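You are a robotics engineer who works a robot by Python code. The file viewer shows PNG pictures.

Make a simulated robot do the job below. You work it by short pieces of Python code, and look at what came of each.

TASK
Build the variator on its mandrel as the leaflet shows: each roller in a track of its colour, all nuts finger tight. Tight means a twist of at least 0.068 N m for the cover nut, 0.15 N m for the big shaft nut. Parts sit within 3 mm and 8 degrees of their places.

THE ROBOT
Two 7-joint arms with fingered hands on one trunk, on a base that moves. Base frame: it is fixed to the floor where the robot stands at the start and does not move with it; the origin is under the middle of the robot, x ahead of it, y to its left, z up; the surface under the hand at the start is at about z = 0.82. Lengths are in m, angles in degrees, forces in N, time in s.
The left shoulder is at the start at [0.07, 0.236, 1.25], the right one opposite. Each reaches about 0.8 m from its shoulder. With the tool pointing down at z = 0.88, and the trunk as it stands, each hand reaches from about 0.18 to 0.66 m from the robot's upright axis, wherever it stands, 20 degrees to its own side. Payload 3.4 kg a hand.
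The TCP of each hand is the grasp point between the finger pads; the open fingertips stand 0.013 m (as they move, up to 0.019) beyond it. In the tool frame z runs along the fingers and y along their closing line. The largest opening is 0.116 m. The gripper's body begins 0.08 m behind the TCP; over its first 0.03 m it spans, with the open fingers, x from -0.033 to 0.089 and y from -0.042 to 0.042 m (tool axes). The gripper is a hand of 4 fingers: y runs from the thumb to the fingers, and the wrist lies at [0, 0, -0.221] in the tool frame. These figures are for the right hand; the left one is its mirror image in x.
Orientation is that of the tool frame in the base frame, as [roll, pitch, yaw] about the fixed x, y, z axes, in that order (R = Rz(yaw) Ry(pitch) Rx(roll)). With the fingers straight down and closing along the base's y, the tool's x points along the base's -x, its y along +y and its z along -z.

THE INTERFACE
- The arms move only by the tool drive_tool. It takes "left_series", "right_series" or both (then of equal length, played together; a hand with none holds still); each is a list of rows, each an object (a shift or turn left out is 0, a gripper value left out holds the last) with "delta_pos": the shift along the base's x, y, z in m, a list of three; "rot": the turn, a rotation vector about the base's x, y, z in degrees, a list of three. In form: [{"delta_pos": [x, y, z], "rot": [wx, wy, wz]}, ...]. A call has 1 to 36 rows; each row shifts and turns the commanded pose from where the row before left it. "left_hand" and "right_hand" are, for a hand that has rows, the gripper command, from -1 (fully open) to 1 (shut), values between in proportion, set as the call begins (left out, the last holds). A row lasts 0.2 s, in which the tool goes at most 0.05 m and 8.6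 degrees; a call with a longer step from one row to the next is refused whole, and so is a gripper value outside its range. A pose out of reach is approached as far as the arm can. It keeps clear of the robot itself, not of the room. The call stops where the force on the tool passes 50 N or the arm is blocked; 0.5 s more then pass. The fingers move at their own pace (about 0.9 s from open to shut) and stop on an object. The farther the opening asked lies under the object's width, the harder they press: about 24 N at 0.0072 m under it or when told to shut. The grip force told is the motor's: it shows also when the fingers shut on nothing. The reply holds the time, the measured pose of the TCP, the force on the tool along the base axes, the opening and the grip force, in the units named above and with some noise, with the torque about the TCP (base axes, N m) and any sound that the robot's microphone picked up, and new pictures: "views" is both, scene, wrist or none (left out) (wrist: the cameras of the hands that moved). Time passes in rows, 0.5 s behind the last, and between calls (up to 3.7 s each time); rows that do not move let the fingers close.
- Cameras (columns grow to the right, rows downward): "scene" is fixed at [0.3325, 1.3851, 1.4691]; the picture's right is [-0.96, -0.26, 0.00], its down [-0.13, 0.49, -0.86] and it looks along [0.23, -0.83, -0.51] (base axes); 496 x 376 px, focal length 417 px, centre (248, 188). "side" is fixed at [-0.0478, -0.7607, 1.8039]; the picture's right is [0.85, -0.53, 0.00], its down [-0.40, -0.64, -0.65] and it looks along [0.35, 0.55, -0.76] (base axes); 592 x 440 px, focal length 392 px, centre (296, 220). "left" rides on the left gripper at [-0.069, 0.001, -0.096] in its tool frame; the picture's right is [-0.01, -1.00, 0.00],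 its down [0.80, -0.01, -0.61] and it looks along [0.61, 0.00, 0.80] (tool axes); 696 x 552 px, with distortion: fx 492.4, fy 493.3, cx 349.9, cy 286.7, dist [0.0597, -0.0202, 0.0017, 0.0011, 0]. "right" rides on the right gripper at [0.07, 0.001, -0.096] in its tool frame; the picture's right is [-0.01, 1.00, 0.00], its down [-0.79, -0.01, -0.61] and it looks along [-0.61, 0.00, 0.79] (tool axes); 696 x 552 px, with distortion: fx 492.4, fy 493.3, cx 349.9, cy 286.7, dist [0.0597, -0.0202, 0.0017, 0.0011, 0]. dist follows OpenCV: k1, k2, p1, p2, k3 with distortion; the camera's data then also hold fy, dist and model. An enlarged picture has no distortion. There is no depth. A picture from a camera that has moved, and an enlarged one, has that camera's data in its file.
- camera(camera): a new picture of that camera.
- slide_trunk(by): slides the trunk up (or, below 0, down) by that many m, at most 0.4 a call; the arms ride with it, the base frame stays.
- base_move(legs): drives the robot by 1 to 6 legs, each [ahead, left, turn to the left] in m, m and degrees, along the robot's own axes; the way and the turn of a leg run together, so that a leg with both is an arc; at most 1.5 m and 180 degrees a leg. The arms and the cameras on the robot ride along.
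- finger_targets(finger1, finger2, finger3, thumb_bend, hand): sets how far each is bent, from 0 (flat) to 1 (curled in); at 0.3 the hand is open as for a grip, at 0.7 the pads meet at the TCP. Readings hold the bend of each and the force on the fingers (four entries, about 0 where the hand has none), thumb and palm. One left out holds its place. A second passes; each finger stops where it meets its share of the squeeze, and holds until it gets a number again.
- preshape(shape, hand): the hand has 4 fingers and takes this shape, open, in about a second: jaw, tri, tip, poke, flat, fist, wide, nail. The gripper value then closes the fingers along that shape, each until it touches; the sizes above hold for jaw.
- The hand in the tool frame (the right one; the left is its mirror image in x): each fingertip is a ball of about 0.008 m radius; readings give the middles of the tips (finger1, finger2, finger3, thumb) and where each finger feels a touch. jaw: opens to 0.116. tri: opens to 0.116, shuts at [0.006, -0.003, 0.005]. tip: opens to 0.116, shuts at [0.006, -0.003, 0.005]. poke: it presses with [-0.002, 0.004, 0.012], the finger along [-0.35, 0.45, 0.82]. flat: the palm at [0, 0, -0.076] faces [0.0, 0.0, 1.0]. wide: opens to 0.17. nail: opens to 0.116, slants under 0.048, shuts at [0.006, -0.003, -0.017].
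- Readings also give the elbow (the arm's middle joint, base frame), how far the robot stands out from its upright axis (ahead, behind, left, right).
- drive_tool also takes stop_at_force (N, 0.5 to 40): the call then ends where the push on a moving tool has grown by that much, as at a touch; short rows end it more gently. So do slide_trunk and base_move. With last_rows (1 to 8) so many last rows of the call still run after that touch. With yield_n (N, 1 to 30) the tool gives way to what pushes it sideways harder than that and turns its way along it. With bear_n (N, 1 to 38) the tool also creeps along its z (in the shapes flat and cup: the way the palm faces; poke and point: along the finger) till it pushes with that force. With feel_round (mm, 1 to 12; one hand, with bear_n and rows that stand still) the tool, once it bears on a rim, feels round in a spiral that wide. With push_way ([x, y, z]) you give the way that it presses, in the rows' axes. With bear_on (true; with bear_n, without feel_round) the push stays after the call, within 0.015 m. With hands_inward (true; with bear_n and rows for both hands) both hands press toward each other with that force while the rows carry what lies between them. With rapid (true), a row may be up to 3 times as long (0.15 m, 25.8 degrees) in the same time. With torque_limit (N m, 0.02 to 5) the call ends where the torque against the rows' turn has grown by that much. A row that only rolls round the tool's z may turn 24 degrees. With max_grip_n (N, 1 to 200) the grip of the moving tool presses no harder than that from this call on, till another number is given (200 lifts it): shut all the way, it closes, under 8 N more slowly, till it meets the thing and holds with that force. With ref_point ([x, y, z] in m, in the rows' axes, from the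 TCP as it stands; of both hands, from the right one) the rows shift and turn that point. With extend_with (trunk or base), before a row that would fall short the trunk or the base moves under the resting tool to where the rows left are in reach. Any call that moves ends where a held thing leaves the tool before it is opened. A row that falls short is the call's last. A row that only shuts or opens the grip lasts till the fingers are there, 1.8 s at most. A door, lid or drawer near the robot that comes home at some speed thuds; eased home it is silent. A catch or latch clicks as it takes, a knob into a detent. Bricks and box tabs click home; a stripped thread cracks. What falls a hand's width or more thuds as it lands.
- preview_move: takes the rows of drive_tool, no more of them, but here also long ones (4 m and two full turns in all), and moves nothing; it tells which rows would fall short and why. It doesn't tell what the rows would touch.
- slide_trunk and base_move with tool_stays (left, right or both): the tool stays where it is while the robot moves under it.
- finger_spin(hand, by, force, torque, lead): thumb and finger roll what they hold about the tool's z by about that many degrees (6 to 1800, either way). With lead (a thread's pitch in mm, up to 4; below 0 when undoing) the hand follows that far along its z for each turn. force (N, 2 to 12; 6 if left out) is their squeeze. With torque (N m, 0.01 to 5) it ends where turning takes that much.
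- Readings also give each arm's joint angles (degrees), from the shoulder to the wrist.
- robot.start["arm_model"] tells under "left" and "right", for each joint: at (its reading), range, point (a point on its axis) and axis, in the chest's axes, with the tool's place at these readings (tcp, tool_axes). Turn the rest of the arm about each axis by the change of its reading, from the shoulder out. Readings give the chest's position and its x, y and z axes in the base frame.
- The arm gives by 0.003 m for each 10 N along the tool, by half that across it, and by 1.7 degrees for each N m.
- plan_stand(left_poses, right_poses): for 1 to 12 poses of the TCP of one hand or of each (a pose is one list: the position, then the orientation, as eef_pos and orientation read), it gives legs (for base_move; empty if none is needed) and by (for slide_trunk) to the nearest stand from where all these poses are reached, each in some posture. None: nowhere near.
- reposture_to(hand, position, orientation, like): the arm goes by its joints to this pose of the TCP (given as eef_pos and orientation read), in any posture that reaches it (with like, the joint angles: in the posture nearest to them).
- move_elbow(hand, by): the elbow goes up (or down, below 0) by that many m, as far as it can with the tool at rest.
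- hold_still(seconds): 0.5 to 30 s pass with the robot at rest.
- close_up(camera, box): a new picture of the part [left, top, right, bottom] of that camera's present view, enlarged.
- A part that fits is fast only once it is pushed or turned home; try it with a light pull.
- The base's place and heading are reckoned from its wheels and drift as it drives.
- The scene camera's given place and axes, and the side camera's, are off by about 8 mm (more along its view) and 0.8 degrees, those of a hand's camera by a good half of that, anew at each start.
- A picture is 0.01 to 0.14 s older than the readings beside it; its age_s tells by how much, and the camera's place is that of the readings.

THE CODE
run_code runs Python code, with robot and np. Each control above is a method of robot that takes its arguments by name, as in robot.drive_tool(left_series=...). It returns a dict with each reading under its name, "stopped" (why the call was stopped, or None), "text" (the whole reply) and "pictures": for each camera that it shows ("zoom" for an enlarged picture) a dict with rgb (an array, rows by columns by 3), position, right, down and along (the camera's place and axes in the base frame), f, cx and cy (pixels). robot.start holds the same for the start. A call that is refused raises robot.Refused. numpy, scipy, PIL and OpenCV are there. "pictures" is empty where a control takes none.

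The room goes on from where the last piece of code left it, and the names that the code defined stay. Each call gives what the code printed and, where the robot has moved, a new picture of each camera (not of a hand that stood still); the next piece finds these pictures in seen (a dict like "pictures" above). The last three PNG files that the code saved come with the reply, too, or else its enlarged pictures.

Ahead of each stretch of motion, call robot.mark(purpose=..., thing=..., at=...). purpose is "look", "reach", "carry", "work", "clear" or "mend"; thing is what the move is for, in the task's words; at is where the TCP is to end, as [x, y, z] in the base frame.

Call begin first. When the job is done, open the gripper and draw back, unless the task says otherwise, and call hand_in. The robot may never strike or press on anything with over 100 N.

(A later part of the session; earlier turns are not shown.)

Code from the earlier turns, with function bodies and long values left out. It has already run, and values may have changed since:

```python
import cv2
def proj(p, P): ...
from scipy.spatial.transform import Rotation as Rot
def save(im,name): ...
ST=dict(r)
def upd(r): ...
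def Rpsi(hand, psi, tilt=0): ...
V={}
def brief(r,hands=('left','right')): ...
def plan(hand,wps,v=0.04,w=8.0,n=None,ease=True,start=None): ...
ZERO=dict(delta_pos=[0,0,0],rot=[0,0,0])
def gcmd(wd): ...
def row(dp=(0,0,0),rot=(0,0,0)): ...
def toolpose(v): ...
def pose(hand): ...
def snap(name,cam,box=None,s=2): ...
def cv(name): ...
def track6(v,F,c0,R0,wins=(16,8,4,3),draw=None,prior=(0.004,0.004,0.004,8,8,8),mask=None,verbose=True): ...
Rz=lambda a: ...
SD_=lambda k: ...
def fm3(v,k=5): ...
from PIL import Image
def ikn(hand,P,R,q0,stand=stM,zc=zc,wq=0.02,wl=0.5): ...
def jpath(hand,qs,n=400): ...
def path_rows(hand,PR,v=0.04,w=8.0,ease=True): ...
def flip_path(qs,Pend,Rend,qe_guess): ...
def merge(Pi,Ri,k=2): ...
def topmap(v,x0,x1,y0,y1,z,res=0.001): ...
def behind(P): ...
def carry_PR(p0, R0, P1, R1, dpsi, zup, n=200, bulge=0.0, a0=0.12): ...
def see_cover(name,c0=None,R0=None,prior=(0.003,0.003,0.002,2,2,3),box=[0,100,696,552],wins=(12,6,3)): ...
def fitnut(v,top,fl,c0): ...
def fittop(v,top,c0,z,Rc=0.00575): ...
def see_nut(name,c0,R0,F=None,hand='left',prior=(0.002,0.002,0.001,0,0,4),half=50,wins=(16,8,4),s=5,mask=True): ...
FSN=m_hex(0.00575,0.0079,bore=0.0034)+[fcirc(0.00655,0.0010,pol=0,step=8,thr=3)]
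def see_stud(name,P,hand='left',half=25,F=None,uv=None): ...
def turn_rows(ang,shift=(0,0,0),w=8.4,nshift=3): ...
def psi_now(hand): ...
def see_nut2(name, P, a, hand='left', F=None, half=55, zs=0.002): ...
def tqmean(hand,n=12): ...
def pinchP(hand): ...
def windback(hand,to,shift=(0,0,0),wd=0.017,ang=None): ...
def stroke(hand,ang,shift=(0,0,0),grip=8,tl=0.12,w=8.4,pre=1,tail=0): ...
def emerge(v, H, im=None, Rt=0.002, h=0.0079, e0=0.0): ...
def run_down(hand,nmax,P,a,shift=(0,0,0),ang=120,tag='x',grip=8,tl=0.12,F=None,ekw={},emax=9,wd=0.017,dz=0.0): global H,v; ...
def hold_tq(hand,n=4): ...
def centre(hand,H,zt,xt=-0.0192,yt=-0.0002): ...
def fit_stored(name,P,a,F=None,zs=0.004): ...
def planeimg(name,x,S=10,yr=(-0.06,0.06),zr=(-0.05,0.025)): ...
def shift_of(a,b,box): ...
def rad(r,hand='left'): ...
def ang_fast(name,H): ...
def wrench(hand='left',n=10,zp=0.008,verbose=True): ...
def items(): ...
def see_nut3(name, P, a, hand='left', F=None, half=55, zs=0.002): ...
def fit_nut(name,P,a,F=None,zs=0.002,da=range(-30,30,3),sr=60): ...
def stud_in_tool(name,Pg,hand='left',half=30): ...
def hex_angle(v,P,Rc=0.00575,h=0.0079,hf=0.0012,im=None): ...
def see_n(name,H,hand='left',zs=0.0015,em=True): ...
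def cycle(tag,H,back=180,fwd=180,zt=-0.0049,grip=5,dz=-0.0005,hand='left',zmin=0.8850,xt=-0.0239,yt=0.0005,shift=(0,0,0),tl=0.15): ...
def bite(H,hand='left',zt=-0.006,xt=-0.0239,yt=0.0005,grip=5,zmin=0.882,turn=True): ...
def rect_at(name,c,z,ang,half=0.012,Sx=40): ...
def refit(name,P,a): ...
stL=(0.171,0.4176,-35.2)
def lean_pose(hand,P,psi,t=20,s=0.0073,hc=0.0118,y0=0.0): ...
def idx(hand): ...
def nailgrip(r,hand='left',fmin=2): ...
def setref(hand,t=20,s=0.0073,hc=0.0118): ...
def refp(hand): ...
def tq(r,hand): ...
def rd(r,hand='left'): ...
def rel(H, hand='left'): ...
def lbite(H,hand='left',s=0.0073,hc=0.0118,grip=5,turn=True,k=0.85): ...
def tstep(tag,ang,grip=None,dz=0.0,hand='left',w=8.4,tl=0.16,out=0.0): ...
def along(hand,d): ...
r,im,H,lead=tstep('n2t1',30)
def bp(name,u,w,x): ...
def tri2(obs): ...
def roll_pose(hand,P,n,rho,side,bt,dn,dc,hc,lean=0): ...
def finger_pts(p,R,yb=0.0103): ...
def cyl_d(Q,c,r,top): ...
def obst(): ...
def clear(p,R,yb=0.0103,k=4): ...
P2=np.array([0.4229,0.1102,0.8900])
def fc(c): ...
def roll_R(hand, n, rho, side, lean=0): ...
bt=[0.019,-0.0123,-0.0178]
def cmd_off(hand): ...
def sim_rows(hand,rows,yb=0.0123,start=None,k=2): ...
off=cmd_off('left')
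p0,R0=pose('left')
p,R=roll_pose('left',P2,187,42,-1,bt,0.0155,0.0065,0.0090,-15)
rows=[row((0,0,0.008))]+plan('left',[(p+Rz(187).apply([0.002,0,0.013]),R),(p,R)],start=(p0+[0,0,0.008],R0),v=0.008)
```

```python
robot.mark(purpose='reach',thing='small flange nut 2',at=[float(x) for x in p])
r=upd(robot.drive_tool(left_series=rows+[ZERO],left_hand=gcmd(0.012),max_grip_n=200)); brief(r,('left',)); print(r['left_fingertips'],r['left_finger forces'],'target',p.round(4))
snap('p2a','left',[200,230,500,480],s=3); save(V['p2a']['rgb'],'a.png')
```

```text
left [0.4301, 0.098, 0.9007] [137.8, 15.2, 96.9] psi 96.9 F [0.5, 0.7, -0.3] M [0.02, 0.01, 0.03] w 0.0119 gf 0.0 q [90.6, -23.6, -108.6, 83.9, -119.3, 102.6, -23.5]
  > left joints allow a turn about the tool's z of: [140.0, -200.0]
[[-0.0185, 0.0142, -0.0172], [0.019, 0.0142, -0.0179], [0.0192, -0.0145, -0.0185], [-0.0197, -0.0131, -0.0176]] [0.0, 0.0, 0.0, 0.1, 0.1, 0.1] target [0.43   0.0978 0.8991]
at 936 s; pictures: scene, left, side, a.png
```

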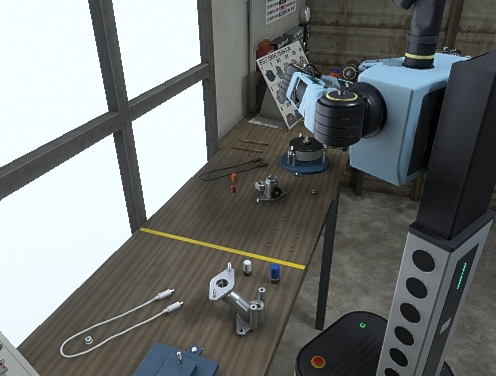

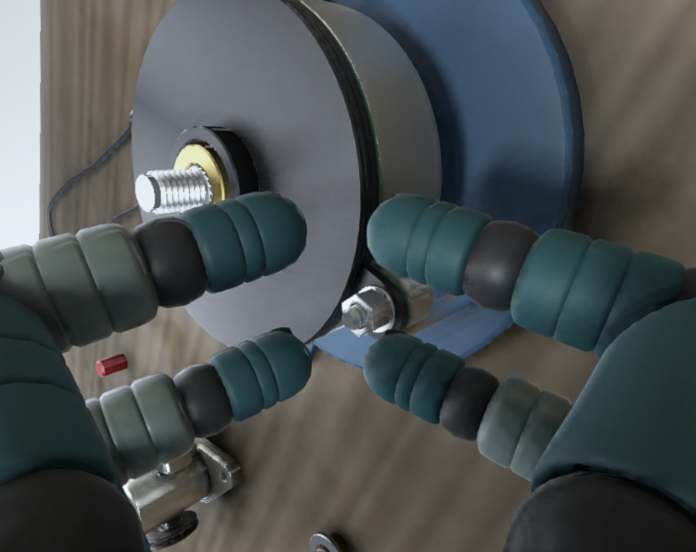

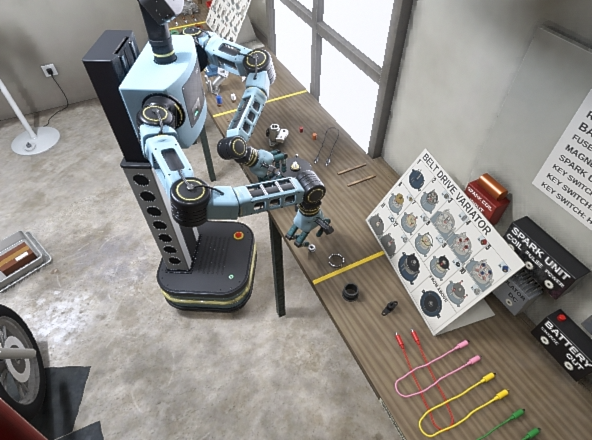

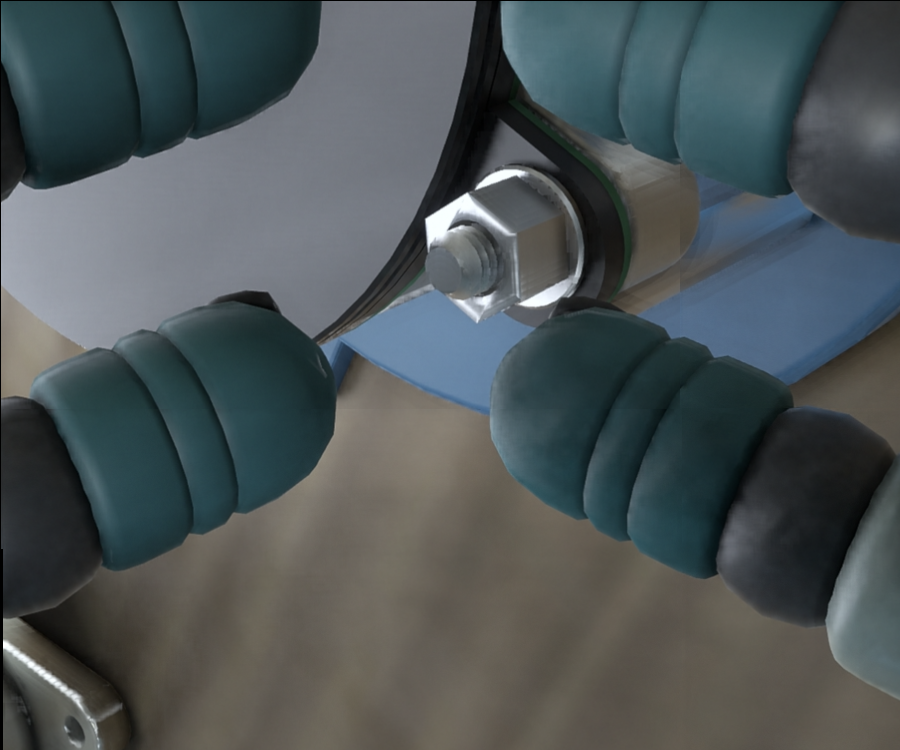

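```python
def nail_rel(H,hand,n,fi):
    # ball centre and nail edge in the flat's frame (out along n, clockwise, up), mm, from the nut's origin
    R=H['R']; tip=np.array(ST[hand+'_fingertips'][fi]); s=np.sign(tip[1]); f=lambda q:(Rz(-n).apply(R.apply(q-H['t'][0]))*[1,-1,1]*1000).round(1)
    return f(tip),[f(tip+[x,-s*0.0018,0.0086]) for x in (-0.0055,0,0.0055)]
def draw_nail(im,name,hand,fi):
    v=cv(name); p,R=toolpose(V[name]); p,R=pose(hand); tip=np.array(ST[hand+'_fingertips'][fi]); s=np.sign(tip[1])
    for x in (-0.0055,-0.0035,0,0.0035,0.0055):
        u=proj(v,p+R.apply(tip+[x,-s*0.0018,0.0086]))[0]; cv2.circle(im,(int(u[0]),int(u[1])),3,(255,0,255),-1)
    c=p+R.apply(tip); u=proj(v,c)[0]; rr=v['f']*0.008/np.linalg.norm(c-v['position']); cv2.circle(im,(int(u[0]),int(u[1])),int(rr),(0,255,255),1)
H0=dict(H); H0['P']=P2.copy()
im,H=see_n('p2b',H0); draw_nail(im,'p2b','left',2); print(nail_rel(H,'left',187,2)); save(cv2.resize(im,None,fx=1.6,fy=1.6),'a.png')
```

```text
track6 [0.4219 0.109  0.8909] ang 56.4 lean(x,y) 0.0 0.0 inl 62/71 med 0.48
in tool [14.1 -9.9 -0.2]
nut [0.4219 0.109  0.891 ] a 57.0 (q 2.6) lead 20.1 in tool [14.1 -9.8 -0.2] e 3.8
(array([15.7,  7.7,  8.7]), [array([8.6, 1. , 5.2]), array([8.6, 6.3, 3.7]), array([ 8.6, 11.7,  2.3])])
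at 936 s; pictures: a.png
```

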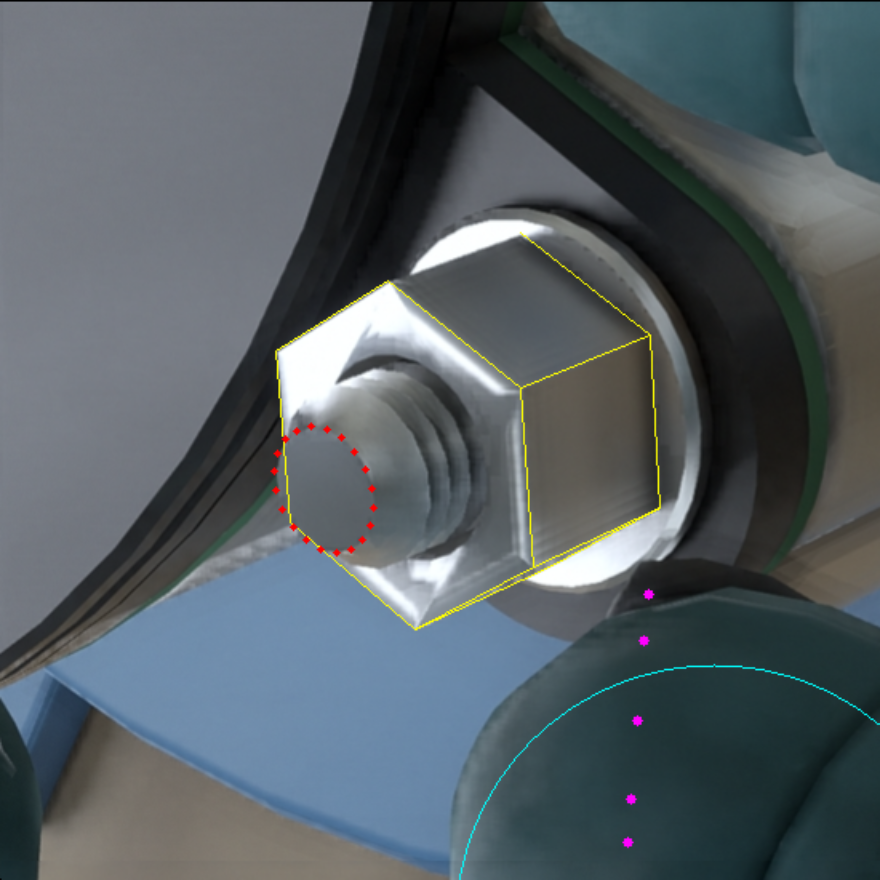

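```python
v=cv('lt_far'); im=v['rgb'].copy(); c,Rn=track6(v,FSN,np.array([0.4231,0.1105,0.8906]),Rz(37),wins=(5,3),prior=(0.001,0.001,0.0015,0,0,0),mask=fm3(v),verbose=False); print(c,hex_angle(v,c,im=im))
save(cv2.resize(im[0:200,380:580],None,fx=4,fy=4,interpolation=cv2.INTER_CUBIC),'a.png')
save(np.array(Image.open('rect.png').convert('RGB')),'b.png')
```

```text
[0.4231 0.1103 0.8908] (np.float64(38.0), np.float64(2.825733429711557))
at 936 s; pictures: a.png, b.png
```

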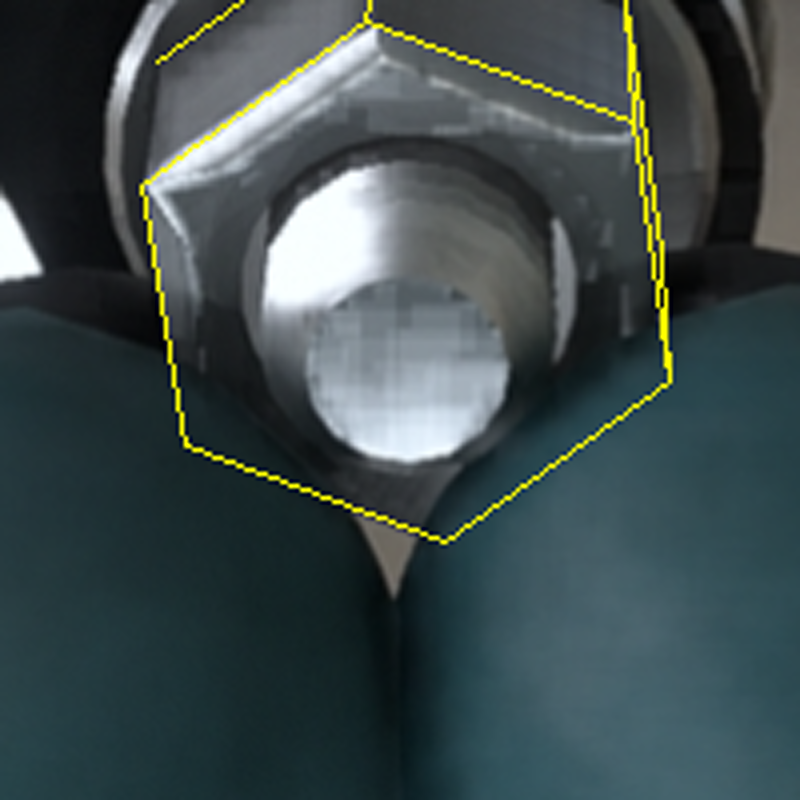

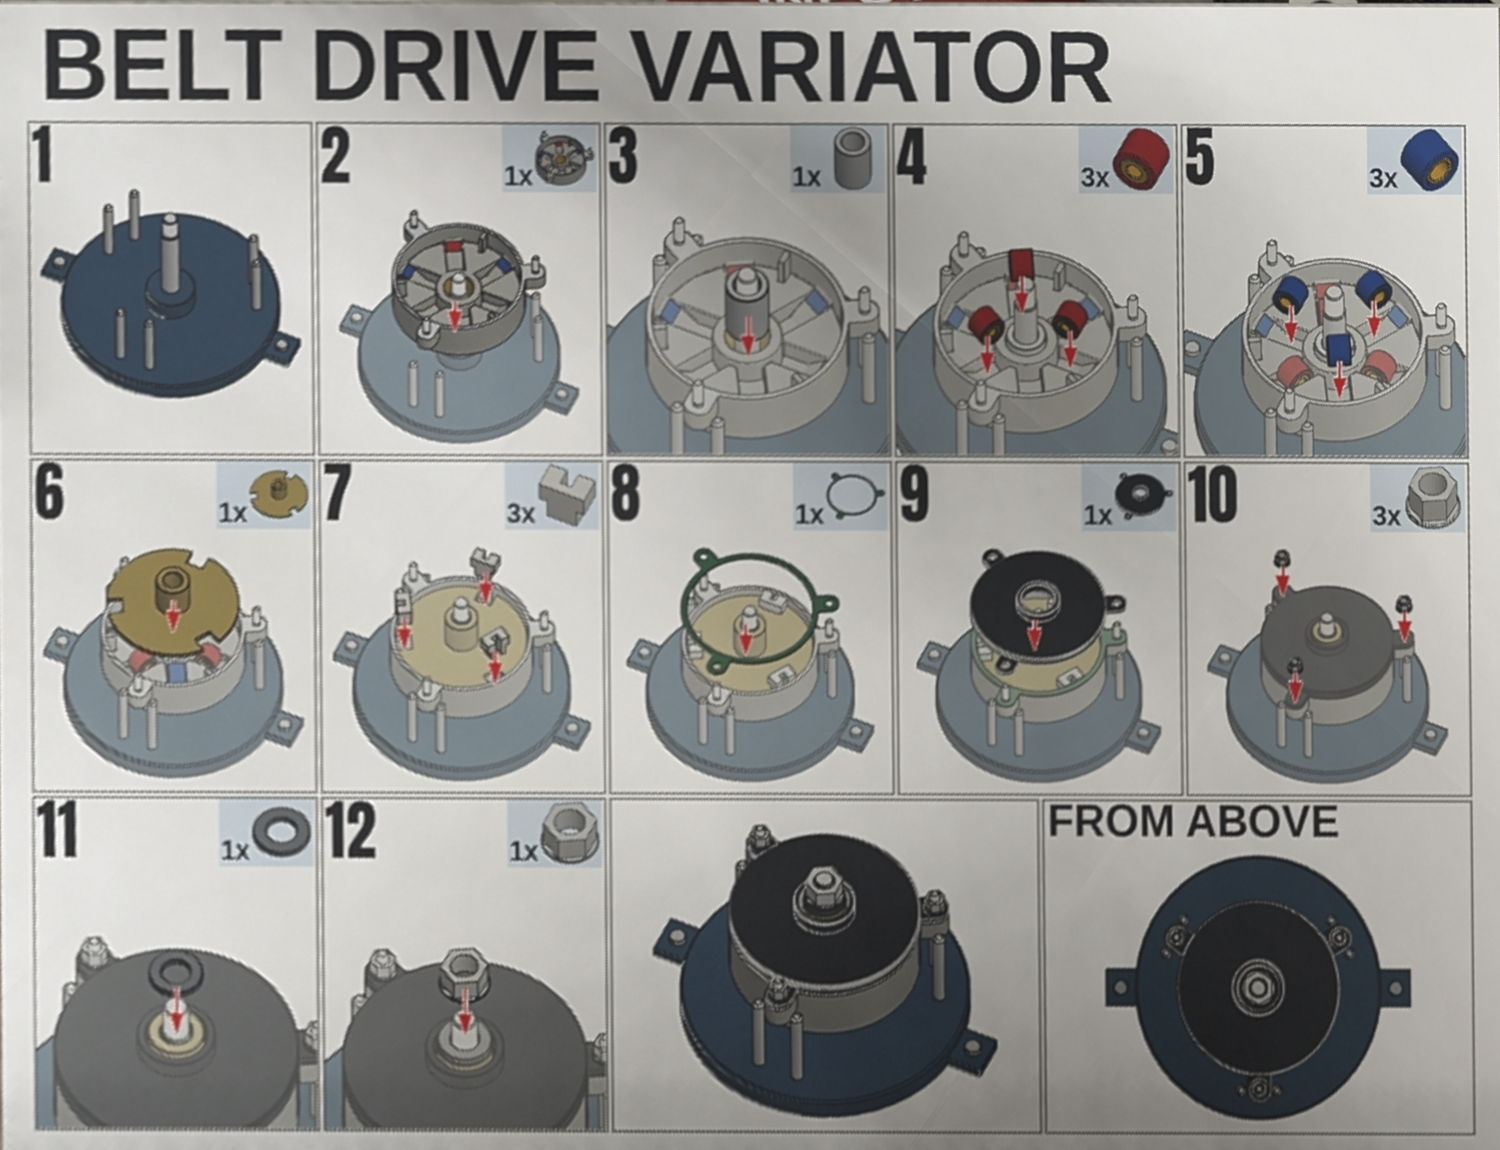

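```python
def nfr(v,n): return Rz(-n).apply(v)*[1,-1,1]     # base -> (out, clockwise, up)
def nvec(o,c,u,n): return Rz(n).apply([o,-c,u])
def n_now(hand,side):
    y=pose(hand)[1].apply([1,0,0]); a=np.degrees(np.arctan2(y[1],y[0])); return (a-90*side*1)%360 if hand=='left' else (a-90*side)%360
def prd(r,hand,n,fi,H):
    R=Rot.from_euler('xyz',r[hand+'_orientation'],degrees=True); F=np.array(r.get(hand+'_mean force',r[hand+'_contact_force'])); T=r.get(hand+'_touch'); tip=np.array(r[hand+'_fingertips'][fi])
    a=R.apply(H['t'][0]); Mz=(np.array(r[hand+'_moment'])-np.cross(a,r[hand+'_contact_force']))[2]
    print('t %.1f'%r['t'],r[hand+'_eef_pos'],'n %.1f'%n,'F(out,cw,up)',nfr(F,n).round(1),'inst',nfr(r[hand+'_contact_force'],n).round(1),'Mz %.3f'%Mz,'ff',r[hand+'_finger forces'],'gf',r[hand+'_gripper_force'],r['stopped'] or '')
    print('   tip',(tip*1000).round(1),'touch-tip',T and T[fi] and ((np.array(T[fi])-tip)*1000).round(1),'touch on nut',T and T[fi] and (nfr(R.apply(np.array(T[fi])-H['t'][0]),n)*1000).round(1),'others',T and [i for i in range(4) if i!=fi and T[i]])
def pview(tag,H,hand,side,fi,r=None):
    n=n_now(hand,side); im,H=see_n(tag,H,hand=hand,em=False); draw_nail(im,tag,hand,fi); b,e=nail_rel(H,hand,n,fi); print('   ball',b,'nail',e,'flat lag %.1f'%((H['a']+30-n+30)%60-30))
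    if r is not None: prd(r,hand,n,fi,H)
    return im,H
n=n_now('left',-1); print(n)
robot.mark(purpose='work',thing='small flange nut 2',at=[0.4345,0.0975,0.9007])
r=upd(robot.drive_tool(left_series=[row(nvec(-0.0015,-0.001,0,n)),row(nvec(-0.0015,0,0,n)),row(nvec(-0.0015,0,0,n)),ZERO,ZERO],stop_at_force=4))
im,H=pview('p2c',H,'left',-1,2,r); save(cv2.resize(im,None,fx=1.4,fy=1.4),'a.png')
```

```text
186.9
track6 [0.422  0.109  0.8915] ang 56.2 lean(x,y) 0.0 0.0 inl 52/58 med 0.36
in tool [ 15.1 -11.4  -2.3]
nut [0.422  0.109  0.8915] a 57.0 (q 2.1) lead 20.0 in tool [ 15.  -11.4  -2.4] e None
   ball [13.3  6.7  8.4] nail [array([6.2, 0. , 4.8]), array([6.2, 5.3, 3.4]), array([ 6.2, 10.7,  1.9])] flat lag 20.0
t 937.8 [0.4332, 0.0974, 0.901] n 187.0 F(out,cw,up) [3.5 0.3 0.6] inst [ 2.8 -0.4  0. ] Mz -0.030 ff [0.1, 0.0, 0.1, 0.0, 0.0, 0.1] gf 0.1 
   tip [ 19.3 -14.7 -18.6] touch-tip None touch on nut None others None
at 939 s; pictures: scene, left, side, a.png
```

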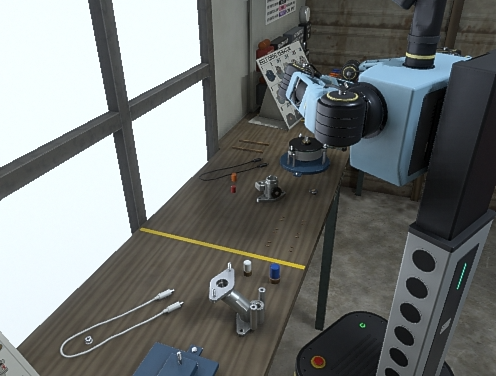

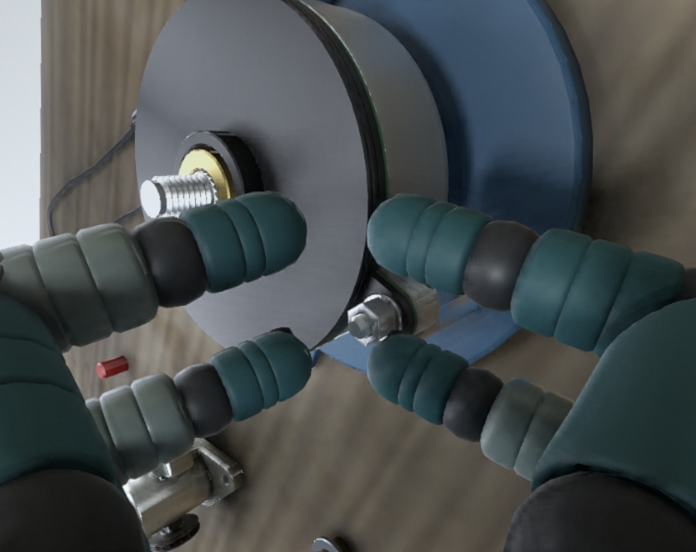

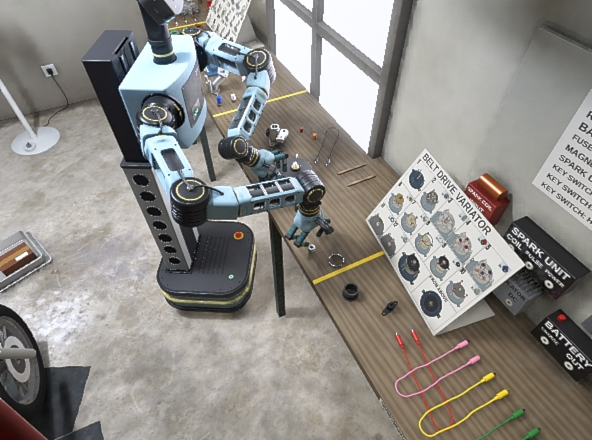

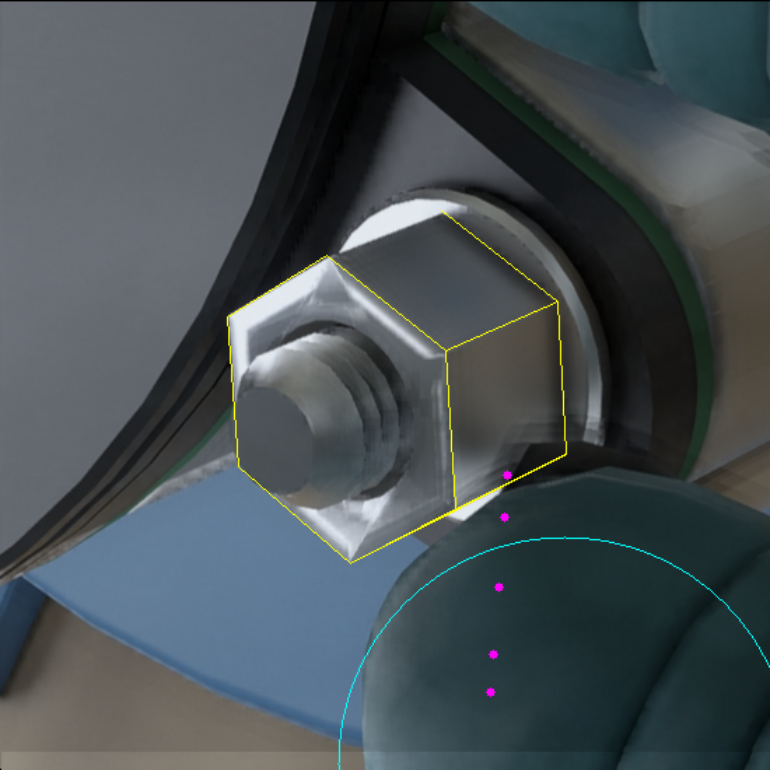

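```python
for i in range(5):
    r=upd(robot.hold_still(seconds=0.5)); prd(r,'left',n,2,H)
print(r['text'])
```

```text
t 943.3 [0.4334, 0.0975, 0.9011] n 186.9 F(out,cw,up) [3.9 0.7 0.5] inst [3.3 0.4 0.1] Mz 0.022 ff [0.0, 0.0, 0.0, 0.0, 0.1, 0.0] gf 0.0 
   tip [ 19.3 -14.7 -18.6] touch-tip None touch on nut None others None
t 944.0 [0.4334, 0.0975, 0.9011] n 186.9 F(out,cw,up) [4.2 0.3 0.6] inst [5.4 0.1 1.5] Mz -0.010 ff [0.1, 0.0, 0.1, 0.1, 0.0, 0.1] gf 0.1 
   tip [ 19.3 -14.7 -18.6] touch-tip None touch on nut None others None
t 944.6 [0.4334, 0.0975, 0.9011] n 186.9 F(out,cw,up) [4.  0.4 0.9] inst [5.4 1.6 1.2] Mz 0.036 ff [0.0, 0.1, 0.7, 0.1, 0.0, 0.0] gf 0.0 
   tip [ 19.3 -14.7 -18.6] touch-tip [-3.9  2.2  9.4] touch on nut [5.4 1.5 4.1] others []
t 945.2 [0.4334, 0.0975, 0.9011] n 186.9 F(out,cw,up) [4.2 0.9 0.9] inst [ 3.7  1.  -0.2] Mz 0.012 ff [0.0, 0.0, 0.0, 0.1, 0.0, 0.0] gf 0.0 
   tip [ 19.3 -14.7 -18.6] touch-tip None touch on nut None others None
t 945.9 [0.4334, 0.0975, 0.9011] n 186.9 F(out,cw,up) [3.9 0.4 1. ] inst [5.9 0.7 1. ] Mz 0.001 ff [0.0, 0.0, 0.7, 0.1, 0.0, 0.1] gf 0.0 
   tip [ 19.3 -14.7 -18.6] touch-tip [-3.3  1.4  9.7] touch on nut [5.8 1.9 3.2] others []
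t: 945.9
left_eef_pos: [0.4334, 0.0975, 0.9011]
left_orientation: [138.1, 15.2, 97.0]
left_contact_force: [-5.9, 0.0, 1.0]
left_mean force: [-3.94, -0.08, 1.05]
left_moment: [0.04, 0.08, 0.07]
left_width: 0.012
left_gripper_force: 0.0
left_shape: nail
left_bend: [0.71, 0.71, 0.71, 0.48]
left_finger forces: [0.0, 0.0, 0.7, 0.1, 0.0, 0.1]
left_fingertips: [[-0.0185, 0.0142, -0.0172], [0.019, 0.0142, -0.0179], [0.0193, -0.0147, -0.0186], [-0.0197, -0.0131, -0.0176]]
left_touch: [-, -, [0.016, -0.0133, -0.0089], -]
left_joint angles: [90.7, -23.0, -108.7, 84.0, -119.3, 102.2, -23.7]
left_elbow: [0.4857, 0.3292, 1.1552]
right_eef_pos: [0.3724, -0.1522, 0.8569]
right_orientation: [-179.9, -0.2, -78.5]
right_contact_force: [-0.5, -1.0, -0.4]
right_mean force: [-0.05, 0.22, 0.03]
right_moment: [0.05, 0.01, 0.01]
right_width: 0.0341
right_gripper_force: 0.1
right_shape: nail
right_bend: [0.62, 0.62, 0.62, 0.48]
right_finger forces: [0.1, 0.1, 0.1, 0.0, 0.0, 0.0]
right_fingertips: [[0.019, 0.0248, -0.0168], [-0.0191, 0.0245, -0.0163], [-0.0195, -0.0236, -0.0179], [0.0195, -0.0253, -0.0168]]
right_joint angles: [77.0, 64.1, -87.8, 92.0, -96.4, 80.5, -18.1]
right_elbow: [0.0787, -0.0862, 1.1317]
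trunk travel left (down, up): [-0.671, 0.269]
robot x, y, heading: [0.171, 0.4175, -35.2]
stands out: [0.567, 0.263, 0.302, 0.535]
chest position: [0.1736, 0.4169, 1.1629]
chest axes: [[0.8198, -0.5727, -0.0018], [0.5727, 0.8198, 0.0026], [0.0, -0.0031, 1.0]]
at 946 s; pictures: scene, side
```

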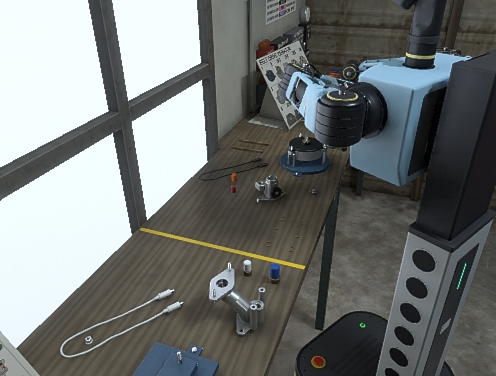

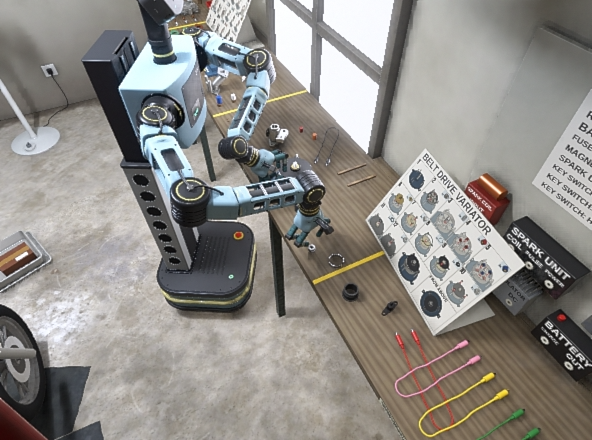

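```python
def orbit_rows(hand,H,ang,n,shift=(0,0,0),off=None,w=7.0,tail=2):
    # turn the commanded pose clockwise by ang about the nut's axis; shift (out, cw, up) is spread over the first rows
    p,R=pose(hand); ax=p+R.apply(H['t'][0]); c=p+(off if off is not None else 0); rows=[]
    N=max(1,int(np.ceil(abs(ang)/w))); m=min(N,2) if ang else N; nn=n
    for i in range(N):
        c0=c.copy()
        if i<m: c=c+nvec(*(np.array(shift)/m),nn)
        c=ax+Rz(-ang/N).apply(c-ax); nn-=ang/N; rows.append(row(c-c0,(0,0,-ang/N)))
    return rows+[ZERO]*tail
def est_off(r,hand):
    R=pose(hand)[1]; F=R.inv().apply(r.get(hand+'_mean force',r[hand+'_contact_force'])); return -R.apply(F*[0.00015,0.00015,0.0003])
rows=orbit_rows('left',H,37,n,shift=(-0.0005,0,0),off=est_off(r,'left'))
print(robot.preview_move(left_series=rows)['text'][:100])
r=upd(robot.drive_tool(left_series=rows))
H['a']=H['a']; im,H=pview('p2d',H,'left',-1,2,r); n=n_now('left',-1); save(cv2.resize(im,None,fx=1.4,fy=1.4),'a.png')
```

```text
every row is in reach
left fingertips at the last pose, as now bent (base frame): [[0.418, 0.081, 0.
track6 [0.4215 0.1083 0.8911] ang 53.8 lean(x,y) 0.0 0.0 inl 65/72 med 0.39
in tool [ 13.4 -12.3  -2.8]
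nut [0.4215 0.1084 0.8911] a 54.0 (q 2.1) lead -6.0 in tool [ 13.4 -12.3  -2.8] e None
   ball [12.4  8.3  8.3] nail [array([5.3, 1.7, 4.7]), array([5.3, 7. , 3.3]), array([ 5.3, 12.3,  1.8])] flat lag -6.0
t 951.8 [0.4252, 0.0923, 0.9003] n 150.0 F(out,cw,up) [ 5.4 -0.1  0.8] inst [3.5 1.4 2. ] Mz 0.026 ff [0.1, 0.1, 0.0, 0.0, 0.1, 0.0] gf 0.2 
   tip [ 19.3 -14.7 -18.6] touch-tip None touch on nut None others None
at 953 s; pictures: scene, left, side, a.png
```

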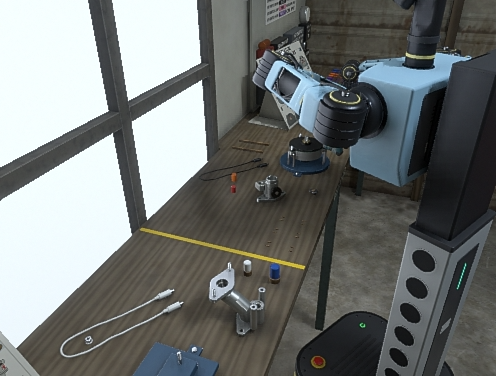

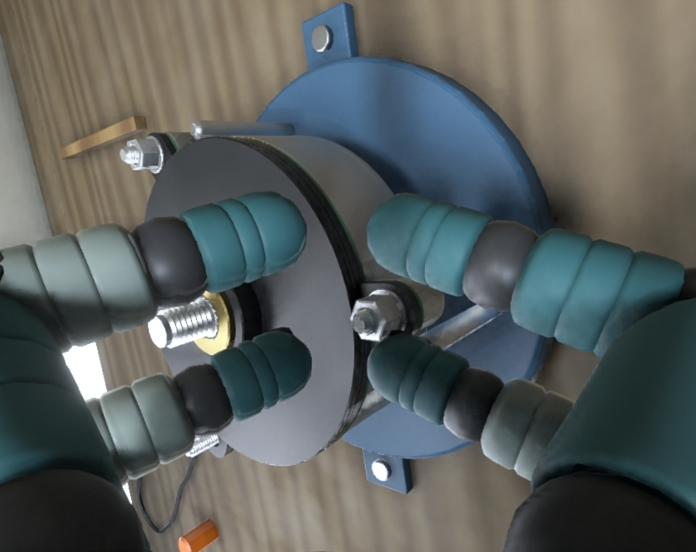

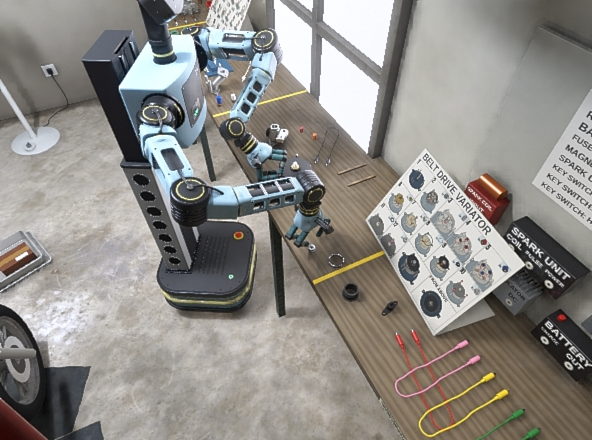

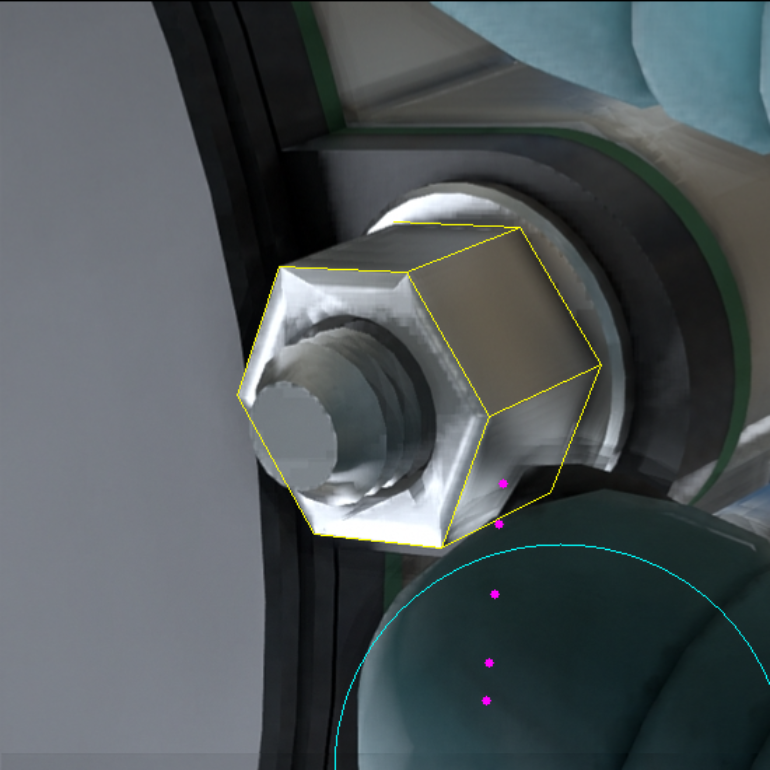

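```python
rows=orbit_rows('left',H,12,n,shift=(-0.002,-0.0012,0),off=est_off(r,'left'),w=4)
r=upd(robot.drive_tool(left_series=rows))
im,H=pview('p2e',H,'left',-1,2,r); n=n_now('left',-1); save(cv2.resize(im,None,fx=1.4,fy=1.4),'a.png')
```

```text
track6 [0.4217 0.1081 0.8912] ang 46.1 lean(x,y) 0.0 0.0 inl 58/65 med 0.37
in tool [ 15.7 -12.7  -3.4]
nut [0.4217 0.1081 0.8912] a 45.5 (q 2.2) lead -2.3 in tool [ 15.6 -12.7  -3.4] e None
   ball [12.4  5.2  6.4] nail [array([ 5.3, -1.4,  2.8]), array([5.3, 3.9, 1.4]), array([ 5.3,  9.2, -0.1])] flat lag -2.3
t 956.7 [0.4211, 0.0897, 0.9008] n 137.8 F(out,cw,up) [7.  0.2 0.8] inst [ 5.6 -0.4  0.3] Mz -0.030 ff [0.0, 0.1, 0.1, 0.0, 0.0, 0.0] gf 0.0 
   tip [ 19.  -16.9 -17.3] touch-tip None touch on nut None others None
at 958 s; pictures: scene, left, side, a.png
```

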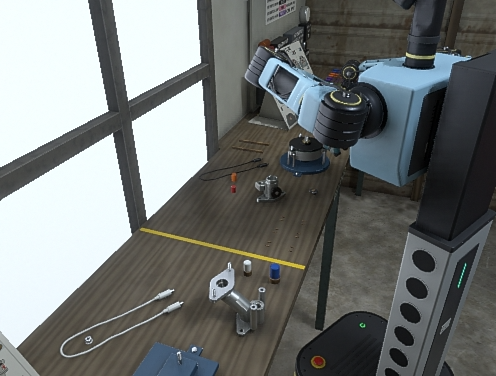

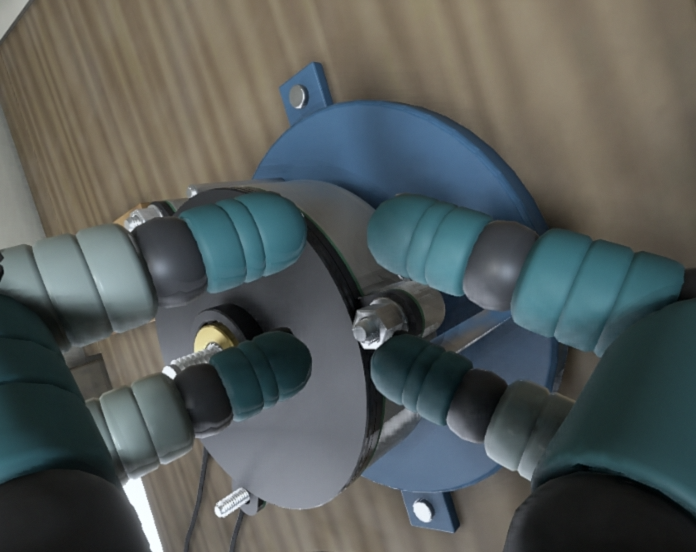

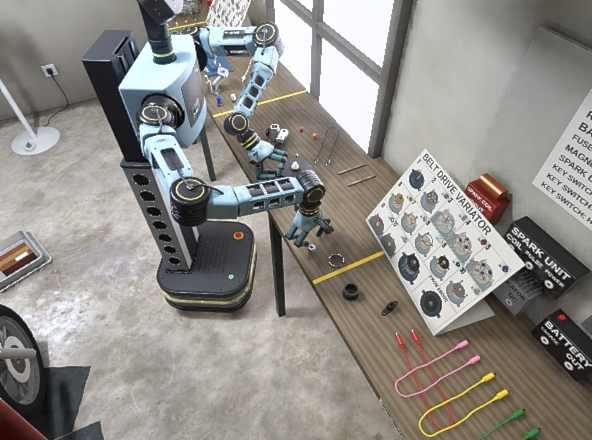

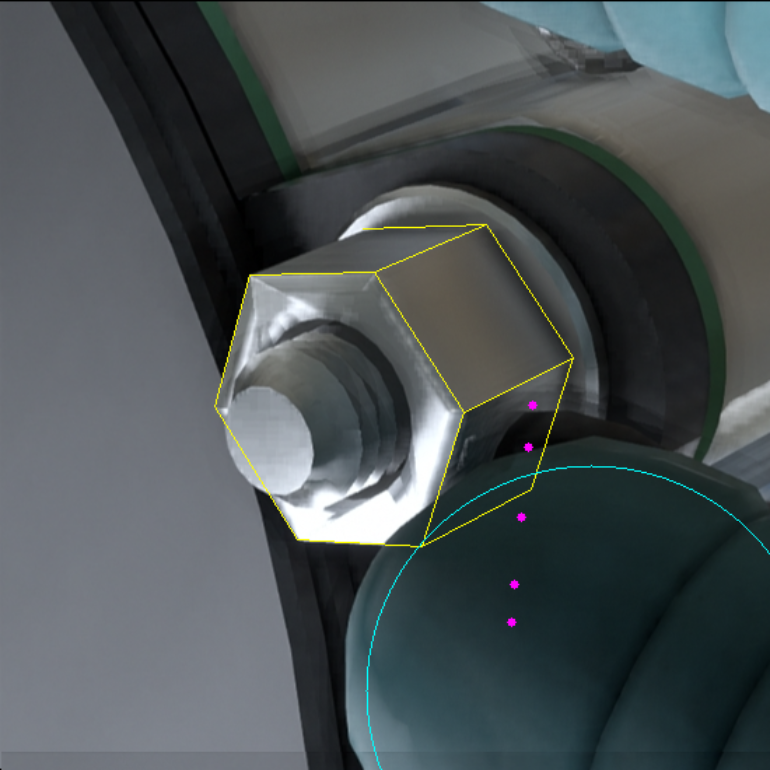

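```python
for i in range(3):
    r=upd(robot.hold_still(seconds=0.5)); prd(r,'left',n,2,H); print(r['left_bend'],r['left_width'],r['left_fingertips'])
im,H=pview('p2f',H,'left',-1,2,r); save(cv2.resize(im,None,fx=1.4,fy=1.4),'a.png')
```

```text
t 960.6 [0.4212, 0.0898, 0.9008] n 137.8 F(out,cw,up) [7.2 1.  1.2] inst [10.2  2.6  2.8] Mz 0.033 ff [0.0, 0.0, 1.5, 0.0, 0.0, 0.0] gf 0.1 
   tip [ 19.  -16.9 -17.3] touch-tip [-4.   3.6  7. ] touch on nut [5.  0.6 4.7] others []
[0.71, 0.71, 0.7, 0.48] 0.0129 [[-0.0185, 0.0142, -0.0172], [0.019, 0.0142, -0.0179], [0.019, -0.0169, -0.0173], [-0.0197, -0.0131, -0.0176]]
t 961.2 [0.4211, 0.0898, 0.9008] n 137.8 F(out,cw,up) [7.1 0.5 0.9] inst [9.3 0.  3.1] Mz -0.006 ff [0.1, 0.1, 1.4, 0.0, 0.0, 0.0] gf 0.1 
   tip [ 19.  -16.9 -17.3] touch-tip [-5.4  2.8  7.5] touch on nut [ 5.3 -1.   4.2] others []
[0.71, 0.71, 0.7, 0.48] 0.0129 [[-0.0185, 0.0142, -0.0172], [0.019, 0.0142, -0.0179], [0.019, -0.0169, -0.0173], [-0.0197, -0.0131, -0.0176]]
t 961.9 [0.4212, 0.0898, 0.9008] n 137.8 F(out,cw,up) [7.5 0.9 0.9] inst [9.4 1.3 3.2] Mz 0.028 ff [0.1, 0.0, 1.5, 0.1, 0.0, 0.0] gf 0.0 
   tip [ 19.  -16.9 -17.3] touch-tip [-5.4  2.8  7.5] touch on nut [ 5.3 -1.   4.2] others []
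[0.71, 0.71, 0.7, 0.48] 0.0129 [[-0.0185, 0.0142, -0.0172], [0.019, 0.0142, -0.0179], [0.019, -0.0169, -0.0173], [-0.0197, -0.0131, -0.0176]]
track6 [0.4218 0.1081 0.8911] ang 44.5 lean(x,y) 0.0 0.0 inl 58/67 med 0.44
in tool [ 15.6 -12.8  -3.3]
nut [0.4217 0.1081 0.8912] a 45.5 (q 2.1) lead -2.3 in tool [ 15.5 -12.8  -3.4] e None
   ball [12.3  5.4  6.4] nail [array([ 5.3, -1.3,  2.8]), array([5.3, 4. , 1.4]), array([ 5.3,  9.3, -0.1])] flat lag -2.3
t 961.9 [0.4212, 0.0898, 0.9008] n 137.8 F(out,cw,up) [7.5 0.9 0.9] inst [9.4 1.3 3.2] Mz 0.029 ff [0.1, 0.0, 1.5, 0.1, 0.0, 0.0] gf 0.0 
   tip [ 19.  -16.9 -17.3] touch-tip [-5.4  2.8  7.5] touch on nut [ 5.3 -0.8  4.2] others []
at 963 s; pictures: scene, side, a.png
```

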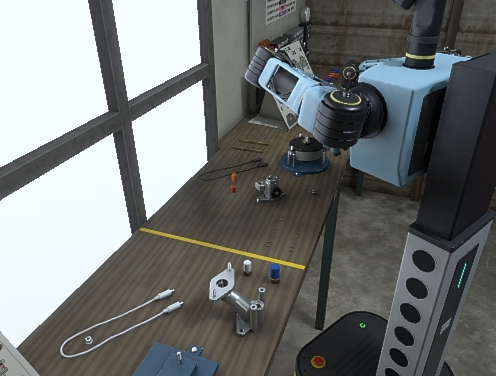

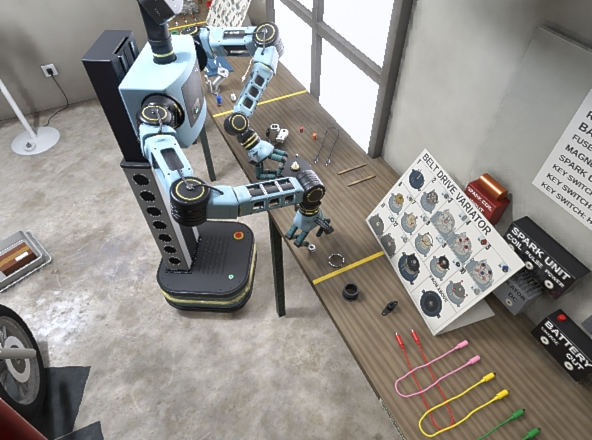

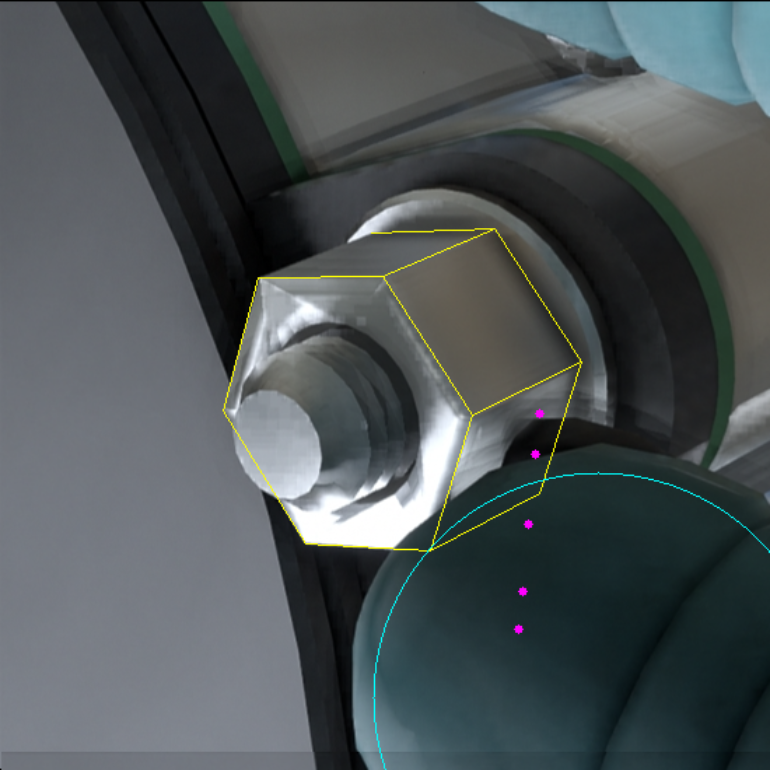

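```python
rows=orbit_rows('left',H,20,n,shift=(0,0.0003,0.0005),off=est_off(r,'left'),w=5)
print(robot.preview_move(left_series=rows)['text'][:40])
r=upd(robot.drive_tool(left_series=rows))
im,H=pview('p2g',H,'left',-1,2,r); n=n_now('left',-1); save(cv2.resize(im,None,fx=1.4,fy=1.4),'a.png')
```

```text
every row is in reach
left fingertips at
track6 [0.4221 0.1091 0.8912] ang 27.9 lean(x,y) 0.0 0.0 inl 65/73 med 0.42
in tool [ 14.5 -13.7  -2.1]
nut [0.4221 0.1091 0.8911] a 27.5 (q 2.3) lead -0.6 in tool [ 14.6 -13.7  -2. ] e None
   ball [11.5  6.8  8.1] nail [array([4.5, 0.1, 4.6]), array([4.5, 5.4, 3.1]), array([ 4.5, 10.7,  1.7])] flat lag -0.6
t 964.5 [0.4161, 0.0924, 0.9015] n 118.1 F(out,cw,up) [ 7.1 -1.   0.9] inst [ 8.7 -1.6  0.9] Mz 0.027 ff [0.0, 0.0, 8.7, 0.0, 0.1, 0.0] gf 0.0 
   tip [ 19.  -15.9 -16.9] touch-tip [-4.1  2.3  8. ] touch on nut [4.5 1.7 4.9] others []
at 965 s; pictures: scene, left, side, a.png
```

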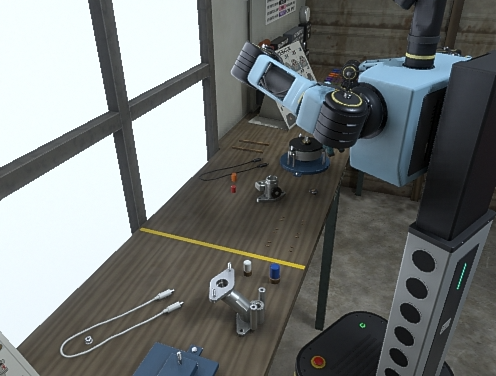

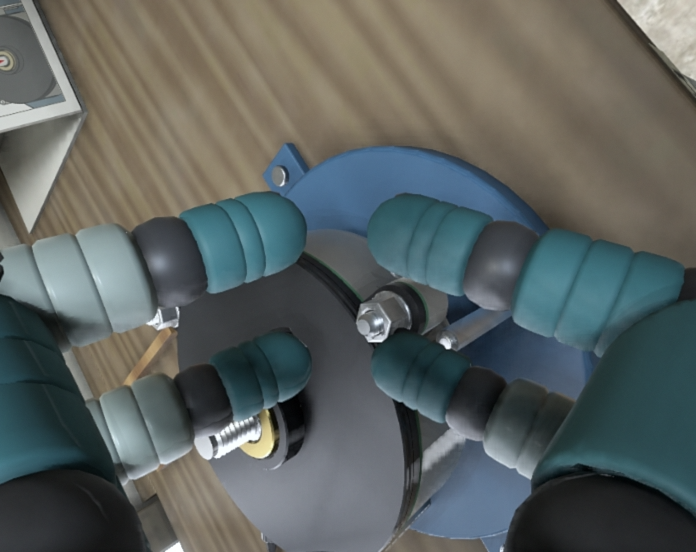

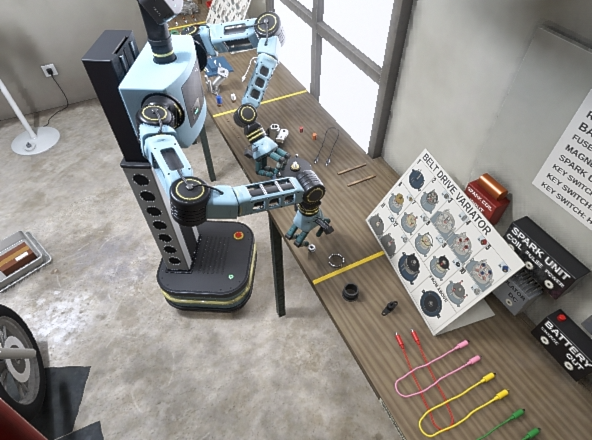

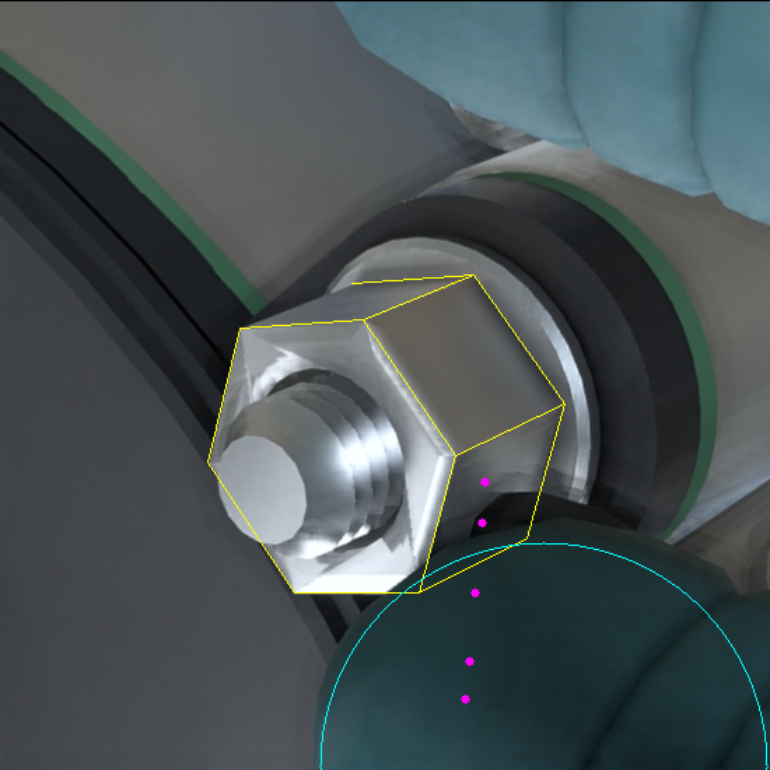

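```python
def tavg(hand,H,n,fi,k=6,show=True):
    Ms=[];Fs=[];ffs=[];Ts=[]
    for i in range(k):
        r=upd(robot.hold_still(seconds=0.5)); R=Rot.from_euler('xyz',r[hand+'_orientation'],degrees=True); a=R.apply(H['t'][0])
        Ms.append((np.array(r[hand+'_moment'])-np.cross(a,r[hand+'_contact_force']))[2]); Fs.append(nfr(r[hand+'_mean force'],n)); ffs.append(r[hand+'_finger forces'])
        T=r.get(hand+'_touch')
        if T and T[fi]: Ts.append(nfr(R.apply(np.array(T[fi])-H['t'][0]),n)*1000)
    F=np.mean(Fs,0); T=np.mean(Ts,0) if Ts else None
    print('Mz %.3f +- %.3f'%(np.mean(Ms),np.std(Ms)/np.sqrt(k-1)),'F',F.round(1),'ff',[max(f) for f in ffs],'touch',None if T is None else T.round(1),'torque by touch',None if T is None else round((F[0]*T[1]-F[1]*T[0])/1000,3))
    return r
r=tavg('left',H,n,2,4)
```

```text
Mz 0.023 +- 0.009 F [ 7.8 -0.2  0.5] ff [9.9, 9.8, 9.4, 1.2] touch [3.4 2.3 6.5] torque by touch 0.018
at 967 s; pictures: scene, side
```

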